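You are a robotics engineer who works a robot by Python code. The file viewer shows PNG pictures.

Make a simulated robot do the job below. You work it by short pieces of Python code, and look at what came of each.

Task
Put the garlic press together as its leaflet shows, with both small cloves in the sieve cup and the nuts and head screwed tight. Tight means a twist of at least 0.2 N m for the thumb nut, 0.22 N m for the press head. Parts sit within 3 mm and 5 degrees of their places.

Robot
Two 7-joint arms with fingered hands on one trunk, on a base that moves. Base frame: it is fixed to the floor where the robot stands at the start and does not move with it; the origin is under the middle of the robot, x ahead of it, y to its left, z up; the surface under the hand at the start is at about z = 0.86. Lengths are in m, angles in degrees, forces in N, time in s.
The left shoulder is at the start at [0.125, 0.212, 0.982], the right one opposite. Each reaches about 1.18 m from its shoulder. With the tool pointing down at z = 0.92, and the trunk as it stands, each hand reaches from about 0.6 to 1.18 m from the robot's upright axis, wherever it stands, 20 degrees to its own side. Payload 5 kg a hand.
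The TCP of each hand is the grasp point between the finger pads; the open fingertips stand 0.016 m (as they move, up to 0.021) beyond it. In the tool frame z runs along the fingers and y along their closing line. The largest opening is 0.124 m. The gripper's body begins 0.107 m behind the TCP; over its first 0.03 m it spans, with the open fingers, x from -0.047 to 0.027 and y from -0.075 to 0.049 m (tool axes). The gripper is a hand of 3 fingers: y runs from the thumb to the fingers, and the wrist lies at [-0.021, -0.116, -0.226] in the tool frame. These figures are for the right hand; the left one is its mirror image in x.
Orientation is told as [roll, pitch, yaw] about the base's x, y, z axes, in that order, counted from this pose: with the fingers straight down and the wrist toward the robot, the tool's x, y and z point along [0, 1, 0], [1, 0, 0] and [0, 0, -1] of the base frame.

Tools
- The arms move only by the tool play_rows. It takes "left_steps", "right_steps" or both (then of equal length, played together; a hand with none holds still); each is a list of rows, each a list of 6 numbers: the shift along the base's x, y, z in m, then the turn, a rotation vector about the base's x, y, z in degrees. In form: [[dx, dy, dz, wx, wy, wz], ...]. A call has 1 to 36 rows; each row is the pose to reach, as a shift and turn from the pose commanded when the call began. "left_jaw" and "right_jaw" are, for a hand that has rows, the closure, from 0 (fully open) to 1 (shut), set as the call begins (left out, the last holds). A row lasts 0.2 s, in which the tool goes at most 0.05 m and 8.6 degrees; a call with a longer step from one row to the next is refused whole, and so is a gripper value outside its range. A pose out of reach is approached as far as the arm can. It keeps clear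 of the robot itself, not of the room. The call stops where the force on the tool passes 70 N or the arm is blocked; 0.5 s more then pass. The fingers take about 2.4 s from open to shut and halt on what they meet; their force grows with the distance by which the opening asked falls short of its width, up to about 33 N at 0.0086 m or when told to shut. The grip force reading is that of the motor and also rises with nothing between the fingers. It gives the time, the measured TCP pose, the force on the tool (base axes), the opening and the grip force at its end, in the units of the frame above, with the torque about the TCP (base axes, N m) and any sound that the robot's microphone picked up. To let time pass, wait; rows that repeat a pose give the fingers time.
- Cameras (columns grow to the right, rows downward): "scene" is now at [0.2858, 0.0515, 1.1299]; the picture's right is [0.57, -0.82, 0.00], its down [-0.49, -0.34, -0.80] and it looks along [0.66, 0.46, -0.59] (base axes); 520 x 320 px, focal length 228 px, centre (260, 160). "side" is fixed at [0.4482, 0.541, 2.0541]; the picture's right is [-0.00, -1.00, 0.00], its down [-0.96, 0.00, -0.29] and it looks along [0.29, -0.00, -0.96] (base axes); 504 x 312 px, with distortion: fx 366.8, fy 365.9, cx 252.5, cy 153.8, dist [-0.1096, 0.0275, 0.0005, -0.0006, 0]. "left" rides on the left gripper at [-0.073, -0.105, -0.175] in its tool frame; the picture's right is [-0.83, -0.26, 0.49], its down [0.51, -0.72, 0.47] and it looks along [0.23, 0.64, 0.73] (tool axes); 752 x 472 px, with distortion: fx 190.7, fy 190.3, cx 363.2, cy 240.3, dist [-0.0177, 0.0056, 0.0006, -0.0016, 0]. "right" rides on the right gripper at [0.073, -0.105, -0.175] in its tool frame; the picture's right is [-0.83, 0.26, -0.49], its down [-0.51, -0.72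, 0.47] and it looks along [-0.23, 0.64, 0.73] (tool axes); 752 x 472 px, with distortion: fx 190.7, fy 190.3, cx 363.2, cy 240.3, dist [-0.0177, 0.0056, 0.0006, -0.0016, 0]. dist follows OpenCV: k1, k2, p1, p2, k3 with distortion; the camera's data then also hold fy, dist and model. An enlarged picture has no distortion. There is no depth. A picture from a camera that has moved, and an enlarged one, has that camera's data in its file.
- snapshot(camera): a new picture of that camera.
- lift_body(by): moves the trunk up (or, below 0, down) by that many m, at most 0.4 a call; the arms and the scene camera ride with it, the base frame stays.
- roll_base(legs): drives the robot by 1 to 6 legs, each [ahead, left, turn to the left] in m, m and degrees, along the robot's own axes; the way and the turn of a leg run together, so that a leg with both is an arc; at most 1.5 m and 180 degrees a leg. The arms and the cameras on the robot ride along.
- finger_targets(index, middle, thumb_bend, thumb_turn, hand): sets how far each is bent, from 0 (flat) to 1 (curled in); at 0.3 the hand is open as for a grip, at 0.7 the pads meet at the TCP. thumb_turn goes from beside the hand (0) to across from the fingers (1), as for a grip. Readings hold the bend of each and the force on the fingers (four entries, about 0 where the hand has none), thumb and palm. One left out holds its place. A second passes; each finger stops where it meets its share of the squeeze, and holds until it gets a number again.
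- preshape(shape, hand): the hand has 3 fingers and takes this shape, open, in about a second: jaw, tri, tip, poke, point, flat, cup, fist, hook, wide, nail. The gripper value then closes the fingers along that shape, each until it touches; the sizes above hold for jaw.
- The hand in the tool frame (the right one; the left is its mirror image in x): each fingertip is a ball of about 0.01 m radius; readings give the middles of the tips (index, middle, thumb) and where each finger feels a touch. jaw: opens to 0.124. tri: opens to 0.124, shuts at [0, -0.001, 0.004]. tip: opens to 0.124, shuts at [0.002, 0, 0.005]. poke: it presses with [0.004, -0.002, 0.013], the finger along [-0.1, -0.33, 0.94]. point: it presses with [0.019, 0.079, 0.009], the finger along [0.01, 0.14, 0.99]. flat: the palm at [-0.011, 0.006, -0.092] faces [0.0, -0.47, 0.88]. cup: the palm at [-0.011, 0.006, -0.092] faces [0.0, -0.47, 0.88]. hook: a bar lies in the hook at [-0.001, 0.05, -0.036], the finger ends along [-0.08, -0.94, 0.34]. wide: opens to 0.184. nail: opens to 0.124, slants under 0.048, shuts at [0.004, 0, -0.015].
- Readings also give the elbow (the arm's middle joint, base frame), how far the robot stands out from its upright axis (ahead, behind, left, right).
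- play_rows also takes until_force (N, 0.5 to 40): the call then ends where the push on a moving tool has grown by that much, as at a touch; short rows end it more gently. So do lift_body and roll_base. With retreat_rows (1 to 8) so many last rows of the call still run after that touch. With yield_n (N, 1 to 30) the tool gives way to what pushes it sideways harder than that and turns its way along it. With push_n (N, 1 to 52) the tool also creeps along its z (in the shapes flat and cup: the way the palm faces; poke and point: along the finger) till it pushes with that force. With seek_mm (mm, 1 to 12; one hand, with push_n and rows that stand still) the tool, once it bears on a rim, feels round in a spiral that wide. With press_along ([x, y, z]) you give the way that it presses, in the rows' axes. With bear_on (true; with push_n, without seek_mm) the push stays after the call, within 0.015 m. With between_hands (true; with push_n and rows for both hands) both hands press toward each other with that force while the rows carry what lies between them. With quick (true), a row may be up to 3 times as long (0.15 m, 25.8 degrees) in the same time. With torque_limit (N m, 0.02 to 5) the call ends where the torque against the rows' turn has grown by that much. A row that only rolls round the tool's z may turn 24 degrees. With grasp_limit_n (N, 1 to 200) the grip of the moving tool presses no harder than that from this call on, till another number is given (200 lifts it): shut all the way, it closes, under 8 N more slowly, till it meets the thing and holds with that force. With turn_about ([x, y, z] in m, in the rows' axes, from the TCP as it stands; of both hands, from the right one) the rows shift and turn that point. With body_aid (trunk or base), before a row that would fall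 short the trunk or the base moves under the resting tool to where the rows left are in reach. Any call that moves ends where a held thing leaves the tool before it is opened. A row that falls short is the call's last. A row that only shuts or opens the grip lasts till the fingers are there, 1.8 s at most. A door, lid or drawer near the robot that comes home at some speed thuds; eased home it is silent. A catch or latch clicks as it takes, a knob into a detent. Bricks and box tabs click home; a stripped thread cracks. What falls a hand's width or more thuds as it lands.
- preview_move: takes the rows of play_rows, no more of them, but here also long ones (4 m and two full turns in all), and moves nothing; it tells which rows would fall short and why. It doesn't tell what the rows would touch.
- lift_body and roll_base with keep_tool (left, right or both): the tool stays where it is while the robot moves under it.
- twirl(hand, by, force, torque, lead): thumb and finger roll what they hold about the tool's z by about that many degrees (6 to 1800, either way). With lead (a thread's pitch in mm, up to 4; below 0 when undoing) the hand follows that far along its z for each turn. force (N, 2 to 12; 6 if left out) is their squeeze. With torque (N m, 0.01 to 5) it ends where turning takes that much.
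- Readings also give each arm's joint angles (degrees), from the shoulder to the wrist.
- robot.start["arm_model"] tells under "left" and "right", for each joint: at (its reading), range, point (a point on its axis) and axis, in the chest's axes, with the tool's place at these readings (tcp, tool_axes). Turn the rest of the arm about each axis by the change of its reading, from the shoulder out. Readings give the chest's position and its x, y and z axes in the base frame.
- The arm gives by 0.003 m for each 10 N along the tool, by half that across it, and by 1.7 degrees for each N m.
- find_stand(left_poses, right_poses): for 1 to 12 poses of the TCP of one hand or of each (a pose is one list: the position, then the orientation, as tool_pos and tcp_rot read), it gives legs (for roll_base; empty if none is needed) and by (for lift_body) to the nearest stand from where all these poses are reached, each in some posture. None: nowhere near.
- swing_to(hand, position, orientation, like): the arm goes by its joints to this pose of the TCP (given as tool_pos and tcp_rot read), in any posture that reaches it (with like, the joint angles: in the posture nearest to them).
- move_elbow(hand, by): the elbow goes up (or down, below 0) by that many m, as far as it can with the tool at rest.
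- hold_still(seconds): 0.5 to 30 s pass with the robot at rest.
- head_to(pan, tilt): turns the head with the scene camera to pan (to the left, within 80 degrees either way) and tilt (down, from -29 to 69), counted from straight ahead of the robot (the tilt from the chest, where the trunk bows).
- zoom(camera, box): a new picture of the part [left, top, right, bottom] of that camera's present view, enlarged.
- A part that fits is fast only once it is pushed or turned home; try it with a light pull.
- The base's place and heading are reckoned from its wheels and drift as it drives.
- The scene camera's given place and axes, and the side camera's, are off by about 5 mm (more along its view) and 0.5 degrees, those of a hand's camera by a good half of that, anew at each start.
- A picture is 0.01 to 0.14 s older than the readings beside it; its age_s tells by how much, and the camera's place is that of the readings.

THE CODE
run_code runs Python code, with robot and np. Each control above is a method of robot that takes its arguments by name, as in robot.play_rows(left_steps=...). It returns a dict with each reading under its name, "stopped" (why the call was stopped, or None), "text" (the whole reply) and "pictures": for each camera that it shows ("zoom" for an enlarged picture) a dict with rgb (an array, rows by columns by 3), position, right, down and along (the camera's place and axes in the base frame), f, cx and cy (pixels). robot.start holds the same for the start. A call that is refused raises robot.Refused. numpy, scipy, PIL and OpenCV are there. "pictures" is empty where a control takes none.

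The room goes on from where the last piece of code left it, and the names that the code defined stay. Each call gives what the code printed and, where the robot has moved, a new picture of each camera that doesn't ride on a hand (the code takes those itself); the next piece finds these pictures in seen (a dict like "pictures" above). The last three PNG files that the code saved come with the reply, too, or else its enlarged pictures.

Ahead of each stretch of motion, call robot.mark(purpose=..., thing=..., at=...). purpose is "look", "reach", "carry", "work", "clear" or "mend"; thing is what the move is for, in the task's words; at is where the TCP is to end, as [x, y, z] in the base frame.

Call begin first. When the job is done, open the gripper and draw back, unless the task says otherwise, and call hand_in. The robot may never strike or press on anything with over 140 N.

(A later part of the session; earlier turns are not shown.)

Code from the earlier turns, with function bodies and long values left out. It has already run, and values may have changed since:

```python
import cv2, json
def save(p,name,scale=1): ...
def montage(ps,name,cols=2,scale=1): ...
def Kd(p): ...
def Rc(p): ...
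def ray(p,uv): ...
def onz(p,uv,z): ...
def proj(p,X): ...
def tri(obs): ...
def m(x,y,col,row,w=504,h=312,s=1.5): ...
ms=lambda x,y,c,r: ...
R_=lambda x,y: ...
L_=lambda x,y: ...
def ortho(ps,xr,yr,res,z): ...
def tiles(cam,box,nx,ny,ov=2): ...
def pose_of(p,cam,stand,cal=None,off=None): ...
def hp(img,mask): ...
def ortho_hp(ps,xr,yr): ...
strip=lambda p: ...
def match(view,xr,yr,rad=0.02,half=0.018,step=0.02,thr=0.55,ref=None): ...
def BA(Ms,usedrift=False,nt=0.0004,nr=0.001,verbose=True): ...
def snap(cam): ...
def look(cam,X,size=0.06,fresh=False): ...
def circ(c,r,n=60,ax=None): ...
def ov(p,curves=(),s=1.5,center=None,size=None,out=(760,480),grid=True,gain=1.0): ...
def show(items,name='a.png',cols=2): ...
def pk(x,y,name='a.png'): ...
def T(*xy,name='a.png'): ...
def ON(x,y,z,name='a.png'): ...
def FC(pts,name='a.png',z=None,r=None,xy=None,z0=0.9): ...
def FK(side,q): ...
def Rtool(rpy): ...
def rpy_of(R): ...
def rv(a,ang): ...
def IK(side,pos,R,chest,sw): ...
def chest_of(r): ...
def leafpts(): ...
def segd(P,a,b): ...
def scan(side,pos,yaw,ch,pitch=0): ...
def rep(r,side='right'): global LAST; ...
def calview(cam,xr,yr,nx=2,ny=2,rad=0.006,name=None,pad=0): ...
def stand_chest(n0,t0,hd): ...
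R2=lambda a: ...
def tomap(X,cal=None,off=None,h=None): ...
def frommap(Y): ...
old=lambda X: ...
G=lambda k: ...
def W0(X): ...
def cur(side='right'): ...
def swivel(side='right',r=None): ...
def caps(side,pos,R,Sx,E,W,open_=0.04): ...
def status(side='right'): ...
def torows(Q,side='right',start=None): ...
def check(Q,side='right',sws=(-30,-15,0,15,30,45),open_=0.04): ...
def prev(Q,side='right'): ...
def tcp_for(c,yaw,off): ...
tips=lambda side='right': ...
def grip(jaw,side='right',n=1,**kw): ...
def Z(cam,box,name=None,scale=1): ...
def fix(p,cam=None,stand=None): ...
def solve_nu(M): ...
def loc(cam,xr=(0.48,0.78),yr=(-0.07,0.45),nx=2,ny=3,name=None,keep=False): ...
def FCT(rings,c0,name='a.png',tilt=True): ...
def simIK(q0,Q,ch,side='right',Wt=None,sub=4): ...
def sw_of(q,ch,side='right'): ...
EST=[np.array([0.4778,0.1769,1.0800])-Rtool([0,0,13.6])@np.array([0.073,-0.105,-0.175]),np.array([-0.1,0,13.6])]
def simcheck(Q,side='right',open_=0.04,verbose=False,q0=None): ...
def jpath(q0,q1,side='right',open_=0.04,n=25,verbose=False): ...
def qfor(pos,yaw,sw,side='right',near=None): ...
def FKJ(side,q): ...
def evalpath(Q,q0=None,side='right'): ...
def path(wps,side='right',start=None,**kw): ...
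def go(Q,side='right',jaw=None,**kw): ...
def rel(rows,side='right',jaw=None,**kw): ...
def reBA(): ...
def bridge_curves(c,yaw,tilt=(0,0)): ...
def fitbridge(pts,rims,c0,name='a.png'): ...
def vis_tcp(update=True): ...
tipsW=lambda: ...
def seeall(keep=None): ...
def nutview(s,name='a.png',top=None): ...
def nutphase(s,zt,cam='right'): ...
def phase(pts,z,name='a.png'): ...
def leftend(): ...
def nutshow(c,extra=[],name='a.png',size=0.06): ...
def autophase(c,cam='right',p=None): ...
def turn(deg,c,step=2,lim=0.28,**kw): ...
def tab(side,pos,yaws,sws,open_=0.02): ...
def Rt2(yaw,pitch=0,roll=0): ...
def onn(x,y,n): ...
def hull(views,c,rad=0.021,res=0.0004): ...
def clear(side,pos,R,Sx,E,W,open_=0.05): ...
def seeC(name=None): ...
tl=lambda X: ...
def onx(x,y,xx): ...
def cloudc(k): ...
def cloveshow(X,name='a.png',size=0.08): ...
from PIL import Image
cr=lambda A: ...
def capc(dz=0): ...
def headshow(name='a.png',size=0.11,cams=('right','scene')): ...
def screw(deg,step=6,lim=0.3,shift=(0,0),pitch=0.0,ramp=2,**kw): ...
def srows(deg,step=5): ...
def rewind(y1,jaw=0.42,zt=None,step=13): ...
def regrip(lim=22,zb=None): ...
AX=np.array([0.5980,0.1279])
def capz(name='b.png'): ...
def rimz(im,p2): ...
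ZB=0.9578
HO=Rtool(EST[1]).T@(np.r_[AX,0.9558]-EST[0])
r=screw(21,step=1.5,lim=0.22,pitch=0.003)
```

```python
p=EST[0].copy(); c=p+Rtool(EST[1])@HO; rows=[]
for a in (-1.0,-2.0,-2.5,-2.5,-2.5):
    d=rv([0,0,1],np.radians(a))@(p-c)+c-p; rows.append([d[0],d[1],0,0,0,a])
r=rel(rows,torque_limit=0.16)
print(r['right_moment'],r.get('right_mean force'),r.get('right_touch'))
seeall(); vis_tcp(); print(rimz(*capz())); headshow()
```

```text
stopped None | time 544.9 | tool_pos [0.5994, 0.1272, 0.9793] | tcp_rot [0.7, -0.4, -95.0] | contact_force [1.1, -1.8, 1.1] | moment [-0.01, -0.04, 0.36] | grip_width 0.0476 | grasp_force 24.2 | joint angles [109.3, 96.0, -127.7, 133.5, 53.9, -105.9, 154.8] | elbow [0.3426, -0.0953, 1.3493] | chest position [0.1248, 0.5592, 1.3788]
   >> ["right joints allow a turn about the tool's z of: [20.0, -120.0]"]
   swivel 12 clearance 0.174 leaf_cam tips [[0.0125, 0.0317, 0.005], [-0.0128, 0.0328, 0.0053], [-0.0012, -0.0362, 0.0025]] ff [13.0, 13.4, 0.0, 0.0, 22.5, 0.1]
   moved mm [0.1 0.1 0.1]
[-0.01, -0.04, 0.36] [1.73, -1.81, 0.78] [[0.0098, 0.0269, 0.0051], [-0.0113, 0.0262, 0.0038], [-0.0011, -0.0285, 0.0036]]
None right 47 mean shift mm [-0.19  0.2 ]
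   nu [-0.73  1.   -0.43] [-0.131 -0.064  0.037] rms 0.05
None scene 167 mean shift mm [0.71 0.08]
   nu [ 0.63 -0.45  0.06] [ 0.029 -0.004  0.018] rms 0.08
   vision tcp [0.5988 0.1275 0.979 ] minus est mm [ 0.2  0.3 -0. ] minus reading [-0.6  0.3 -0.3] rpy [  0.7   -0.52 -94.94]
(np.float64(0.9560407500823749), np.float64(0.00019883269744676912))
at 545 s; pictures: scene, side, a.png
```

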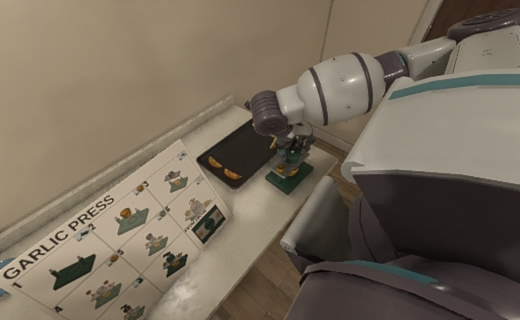

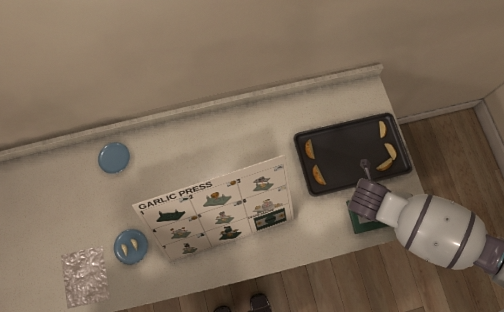

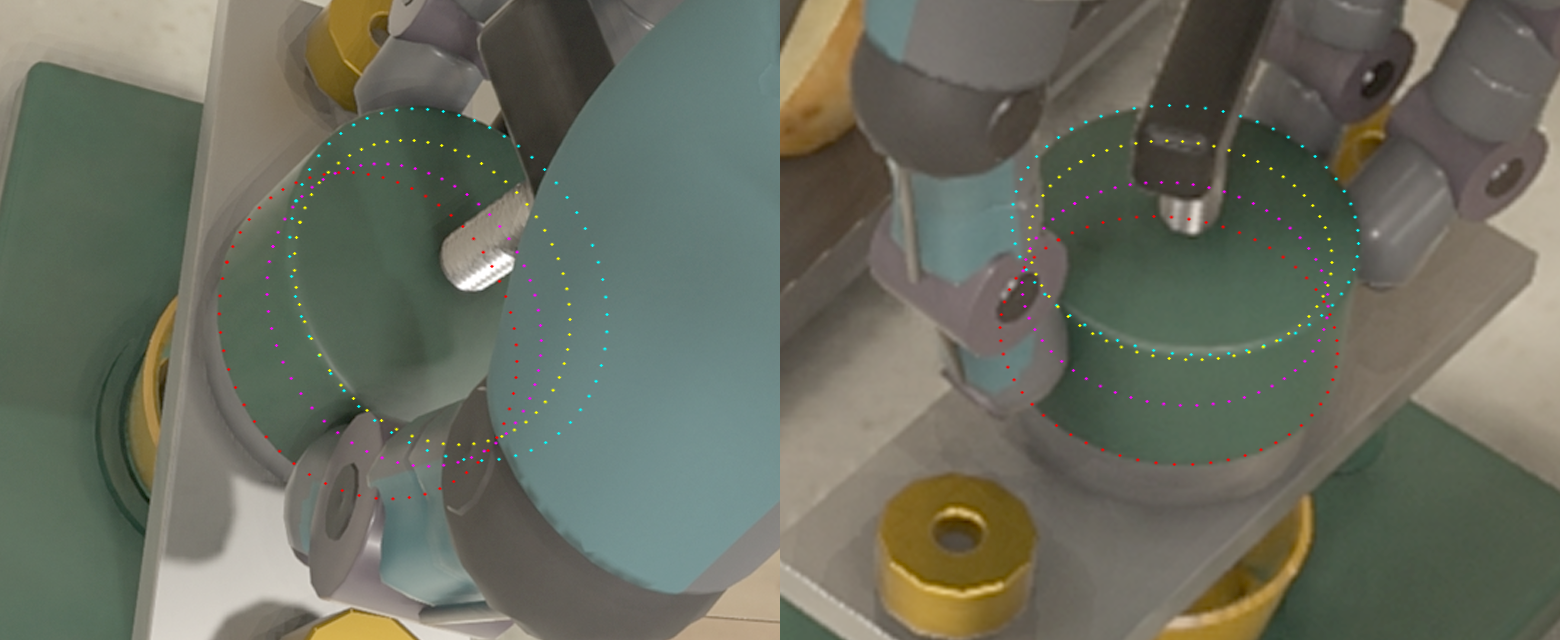

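```python
p=EST[0].copy()
Q1=path([(p+[0,0,0.04],-92),(p+[0,0,0.095],-80)],v=0.035)
q1=simcheck(Q1,open_=0.04)
for end,ye in [((0.60,0.04,1.16),-30),((0.62,0.0,1.15),-10),((0.66,0.05,1.16),-20),((0.60,0.128,1.17),-40)]:
    Q2=path([(np.array(end),ye)],start=[Q1[-1][:3],Q1[-1][3:]])
    print(end); simcheck(Q2,open_=0.062,q0=q1[-1])
```

```text
rows 6 sw [11, 9, 6, 3, 2, 1] 
  min clear 0.175 leaf_cam row 1 margins [ 56.  43.  20.   3. 109.   3.  18.] min|q6| 107.0 max step [1. 2. 3. 2. 1. 2. 8.] end [ 114.  104. -117.  141.   52. -112.  132.]
(0.6, 0.04, 1.16)
rows 10 sw [1, 0, -2, -4, -5, -7, -9, -10, -11, -11] 
  min clear 0.210 leaf_cam row 1 margins [ 56.  19.  31.   1. 107.   3.  42.] min|q6| 81.0 max step [ 0.  4.  3.  1.  3.  5. 10.] end [113. 128. -96. 138.  57. -81.  58.]
(0.62, 0.0, 1.15)
rows 12 sw [1, 0, -1, -3, -4, -5, -6, -7, -8, -9, -9, -9] 
  min clear 0.210 leaf_cam row 1 margins [56. 17. 31.  2. 95.  3. 42.] min|q6| 65.0 max step [ 1.  4.  3.  3.  6.  6. 11.] end [110. 130. -95. 128.  69. -65.  29.]
(0.66, 0.05, 1.16)
rows 11 sw [1, 0, -1, -3, -4, -6, -7, -8, -9, -10, -10] 
  min clear 0.209 leaf_cam row 1 margins [ 56.  26.  31.   3. 104.   3.  42.] min|q6| 75.0 max step [ 0.  3.  2.  2.  4.  5. 10.] end [114. 121. -98. 131.  60. -75.  50.]
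(0.6, 0.128, 1.17)
rows 8 sw [1, 0, -2, -5, -7, -9, -10, -11] 
  min clear 0.209 leaf_cam row 1 margins [ 53.  30.  31.  -2. 110.   3.  42.] min|q6| 98.0 max step [1. 3. 3. 1. 2. 3. 9.] end [ 117.  117. -100.  146.   54.  -98.   81.]
at 545 s; pictures: none, as the robot has not moved
```

```python
Q1=path([(p+[0,0,0.035],-90),(p+[0,0,0.088],-78)],v=0.035)
q1=simcheck(Q1,open_=0.04)
end=np.array([0.66,0.04,1.13])
Q2=path([(p+[0.02,-0.03,0.125],-62),(end,-35)],start=[Q1[-1][:3],Q1[-1][3:]])
simcheck(Q2,open_=0.062,q0=q1[-1])
rows=[[0.0]*6]+torows(Q1,'right',EST)
pv=robot.preview_move(right_steps=rows+torows(Q2,'right',EST)); print(pv['text'])
if pv['text'].startswith('every row'):
    robot.mark(purpose='clear',thing='press head',at=[float(a) for a in end])
    r=rel(rows,jaw=0.33)
    if r['stopped'] is None:
        r=go(Q2,jaw=0.0)
seeall()
X=np.r_[AX,0.95]
show([ov(look(c,X,0.22),[],center=X,size=0.22,out=(780,640),gain=1.6) for c in ('side','scene')],'a.png',2)
```

```text
rows 6 sw [11, 9, 6, 4, 2, 2] 
  min clear 0.175 leaf_cam row 1 margins [ 57.  43.  20.   3. 110.   4.  18.] min|q6| 106.0 max step [1. 2. 3. 2. 1. 2. 7.] end [ 113.  104. -117.  141.   50. -111.  130.]
rows 9 sw [1, 0, -2, -4, -5, -6, -7, -7, -7] 
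  min clear 0.206 leaf_cam row 1 margins [ 57.  27.  31.   3. 113.   5.  44.] min|q6| 81.0 max step [ 0.  3.  3.  2.  2.  5. 10.] end [ 113.  120. -103.  132.   51.  -81.   67.]
every row is in reach
right fingertips at the last pose, as now bent (base frame): [[0.694, 0.031, 1.125], [0.679, 0.009, 1.125], [0.63, 0.06, 1.127]]
stopped None | time 547.9 | tool_pos [0.5992, 0.1269, 1.067] | tcp_rot [-0.3, 0.3, -79.1] | contact_force [-0.3, 0.4, -0.5] | moment [-0.03, -0.01, -0.02] | grip_width 0.0827 | grasp_force 0.0 | joint angles [110.7, 104.1, -115.1, 140.6, 51.6, -110.3, 131.2] | elbow [0.284, -0.1085, 1.3407] | chest position [0.1248, 0.5596, 1.3788]
   >> ["right joints allow a turn about the tool's z of: [40.0, -10.0]"]
   swivel 2 clearance 0.204 leaf_cam tips [[0.0123, 0.0506, 0.0048], [-0.0124, 0.0513, 0.0039], [0.0003, -0.0522, 0.0043]] ff [0.1, 0.0, 0.1, 0.0, 0.1, 0.0]
   moved mm [-0.2 -0.3 87.7]
stopped None | time 550.2 | tool_pos [0.6604, 0.0372, 1.1291] | tcp_rot [-0.3, 0.0, -35.9] | contact_force [-0.1, -0.5, -0.4] | moment [-0.01, 0.01, 0.04] | grip_width 0.1178 | grasp_force 0.0 | joint angles [110.1, 119.1, -100.1, 131.9, 51.6, -80.2, 68.9] | elbow [0.1624, -0.1089, 1.3275] | chest position [0.1262, 0.5608, 1.3763]
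   >> ["right joints allow a turn about the tool's z of: [100.0, -190.0]"]
   swivel -5 clearance 0.317 leaf_cam tips [[0.0124, 0.0705, 0.0039], [-0.012, 0.0715, 0.0047], [0.0018, -0.0715, 0.0018]] ff [0.0, 0.0, 0.0, 0.1, 0.0, 0.0]
   reading - est mm [ 0.4 -2.8 -0.9]
None right 65 mean shift mm [-0.31  0.23]
   nu [-1.18  0.37  0.44] [-0.012 -0.115  0.108] rms 0.07
None scene 180 mean shift mm [ 0.78 -0.01]
   nu [ 0.73 -0.31  0.04] [ 0.013 -0.     0.014] rms 0.08
at 560 s; pictures: scene, side, a.png
```

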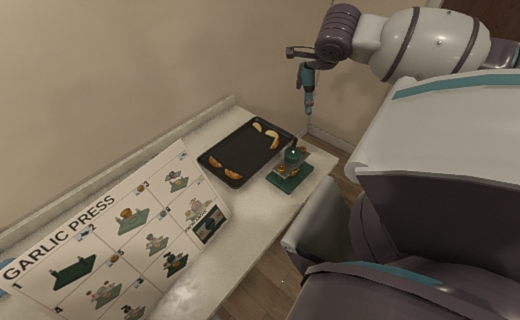

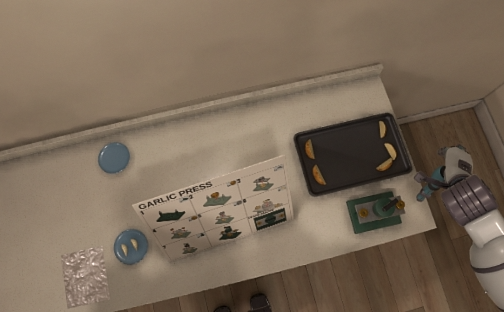

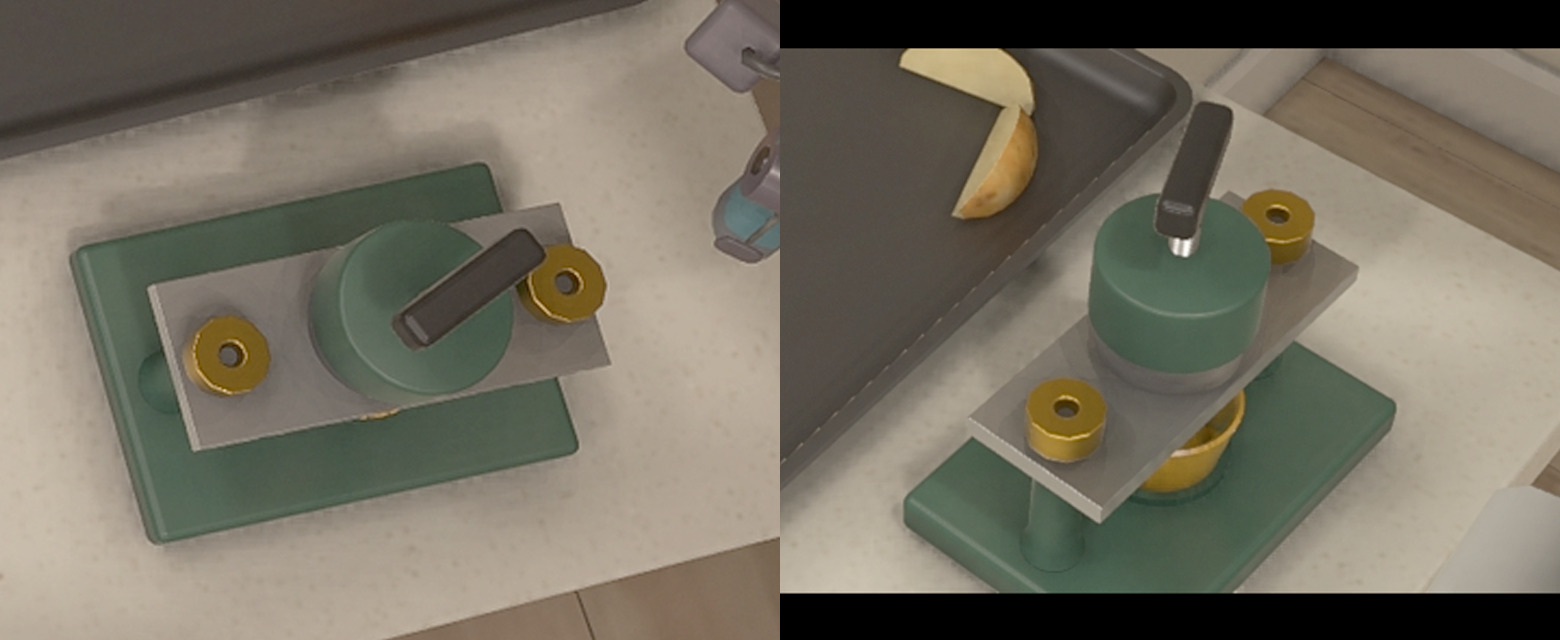

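```python
print('cap rim z',rimz(*capz()))
s0=np.asarray(robot.start['pictures']['side']['rgb']).astype('uint8'); s1=np.asarray(robot.snapshot(camera='side')['pictures']['side']['rgb']).astype('uint8')
up=lambda a:cv2.resize(a,None,fx=1.55,fy=1.55,interpolation=cv2.INTER_CUBIC)
df=np.clip(np.abs(s0.astype(int)-s1.astype(int))*3,0,255).astype('uint8')
bl=(s0//2+s1//2)
Image.fromarray(np.vstack([np.hstack([up(s0),up(s1)]),np.hstack([up(df),up(bl)])])).save('b.png')
nL=np.array([0.5857,0.1855,0.9562]); nR=np.array([0.609,0.0695,0.9563]); cb=np.r_[AX,0.956]
X=np.r_[AX,0.95]
show([ov(look(c,X,0.17),[circ(cb,0.0294),circ(cb+[0,0,0.028],0.029),circ(nL,0.0135),circ(nR,0.0135)],center=X,size=0.17,out=(780,640),gain=1.6) for c in ('right','scene')],'a.png',2)
```

```text
cap rim z (np.float64(0.9562350985966762), np.float64(0.00023568627453767572))
at 565 s; pictures: b.png, a.png
```

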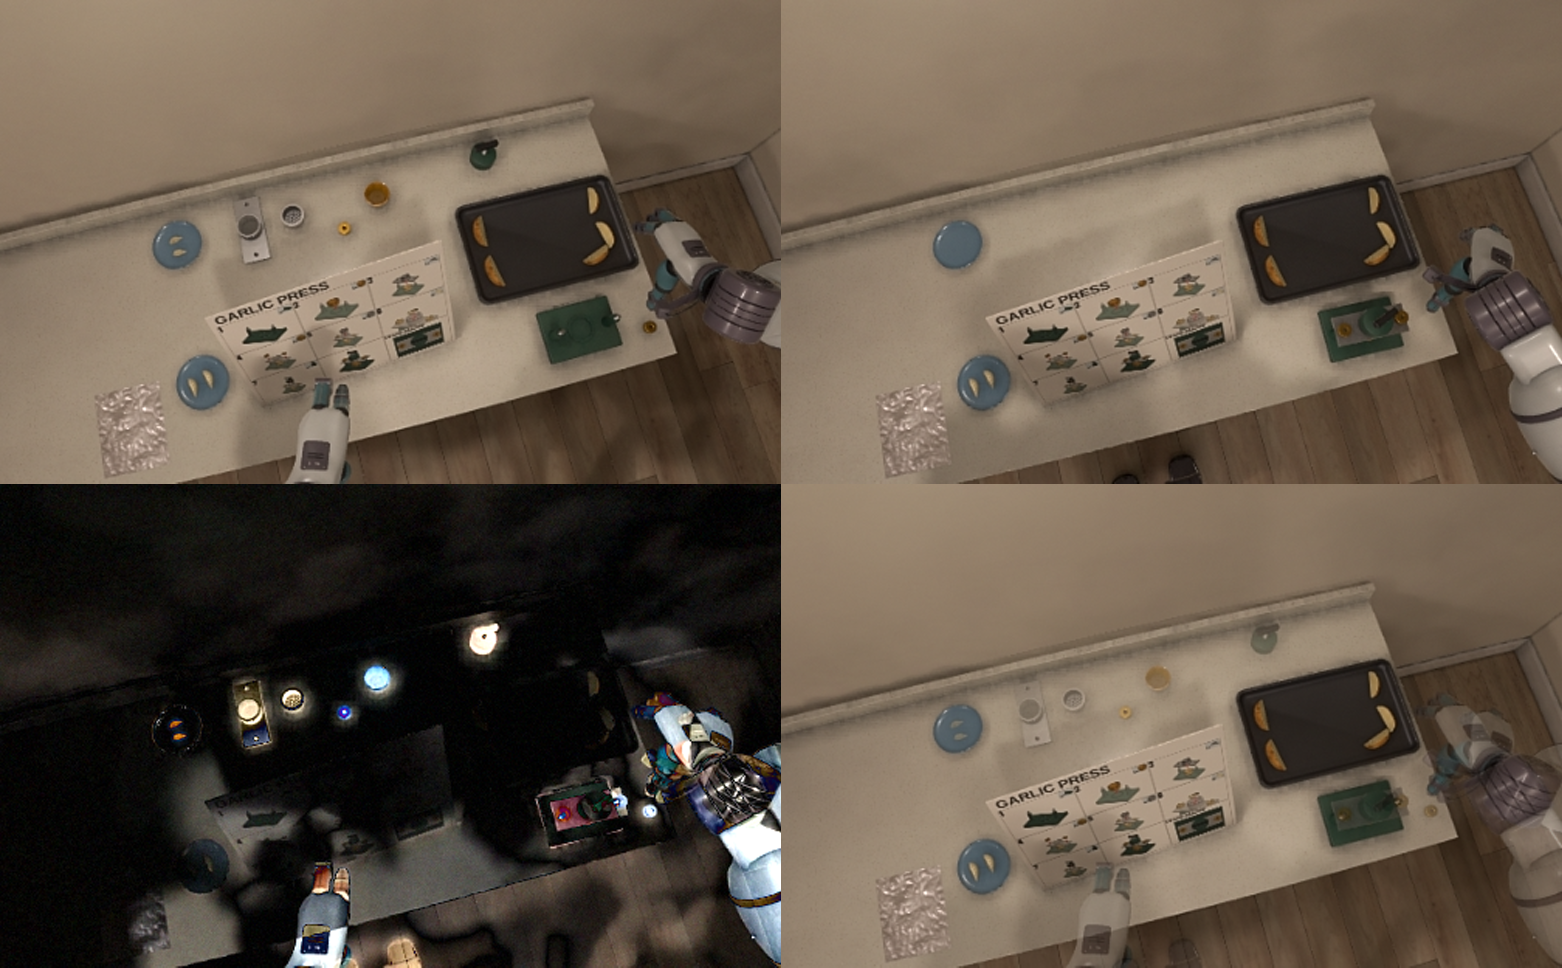

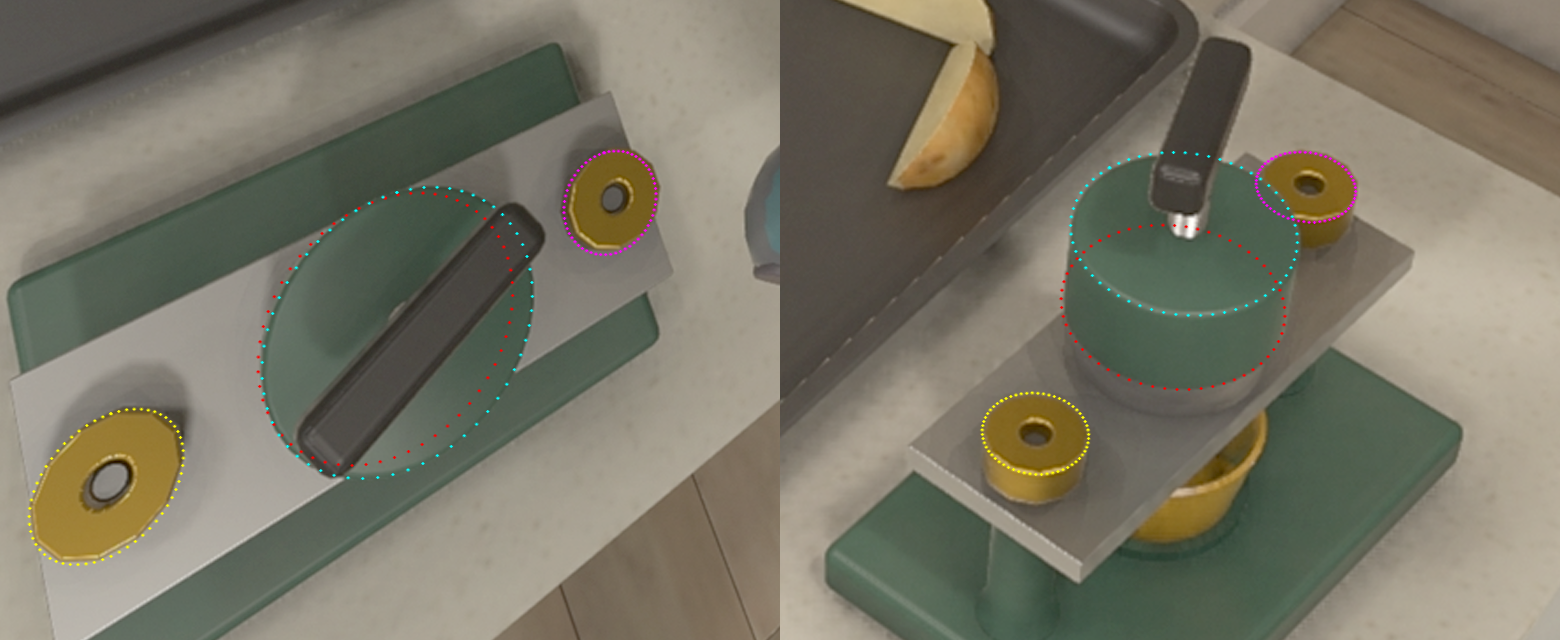

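Request:
hand_in()

```text
Handed in.
```

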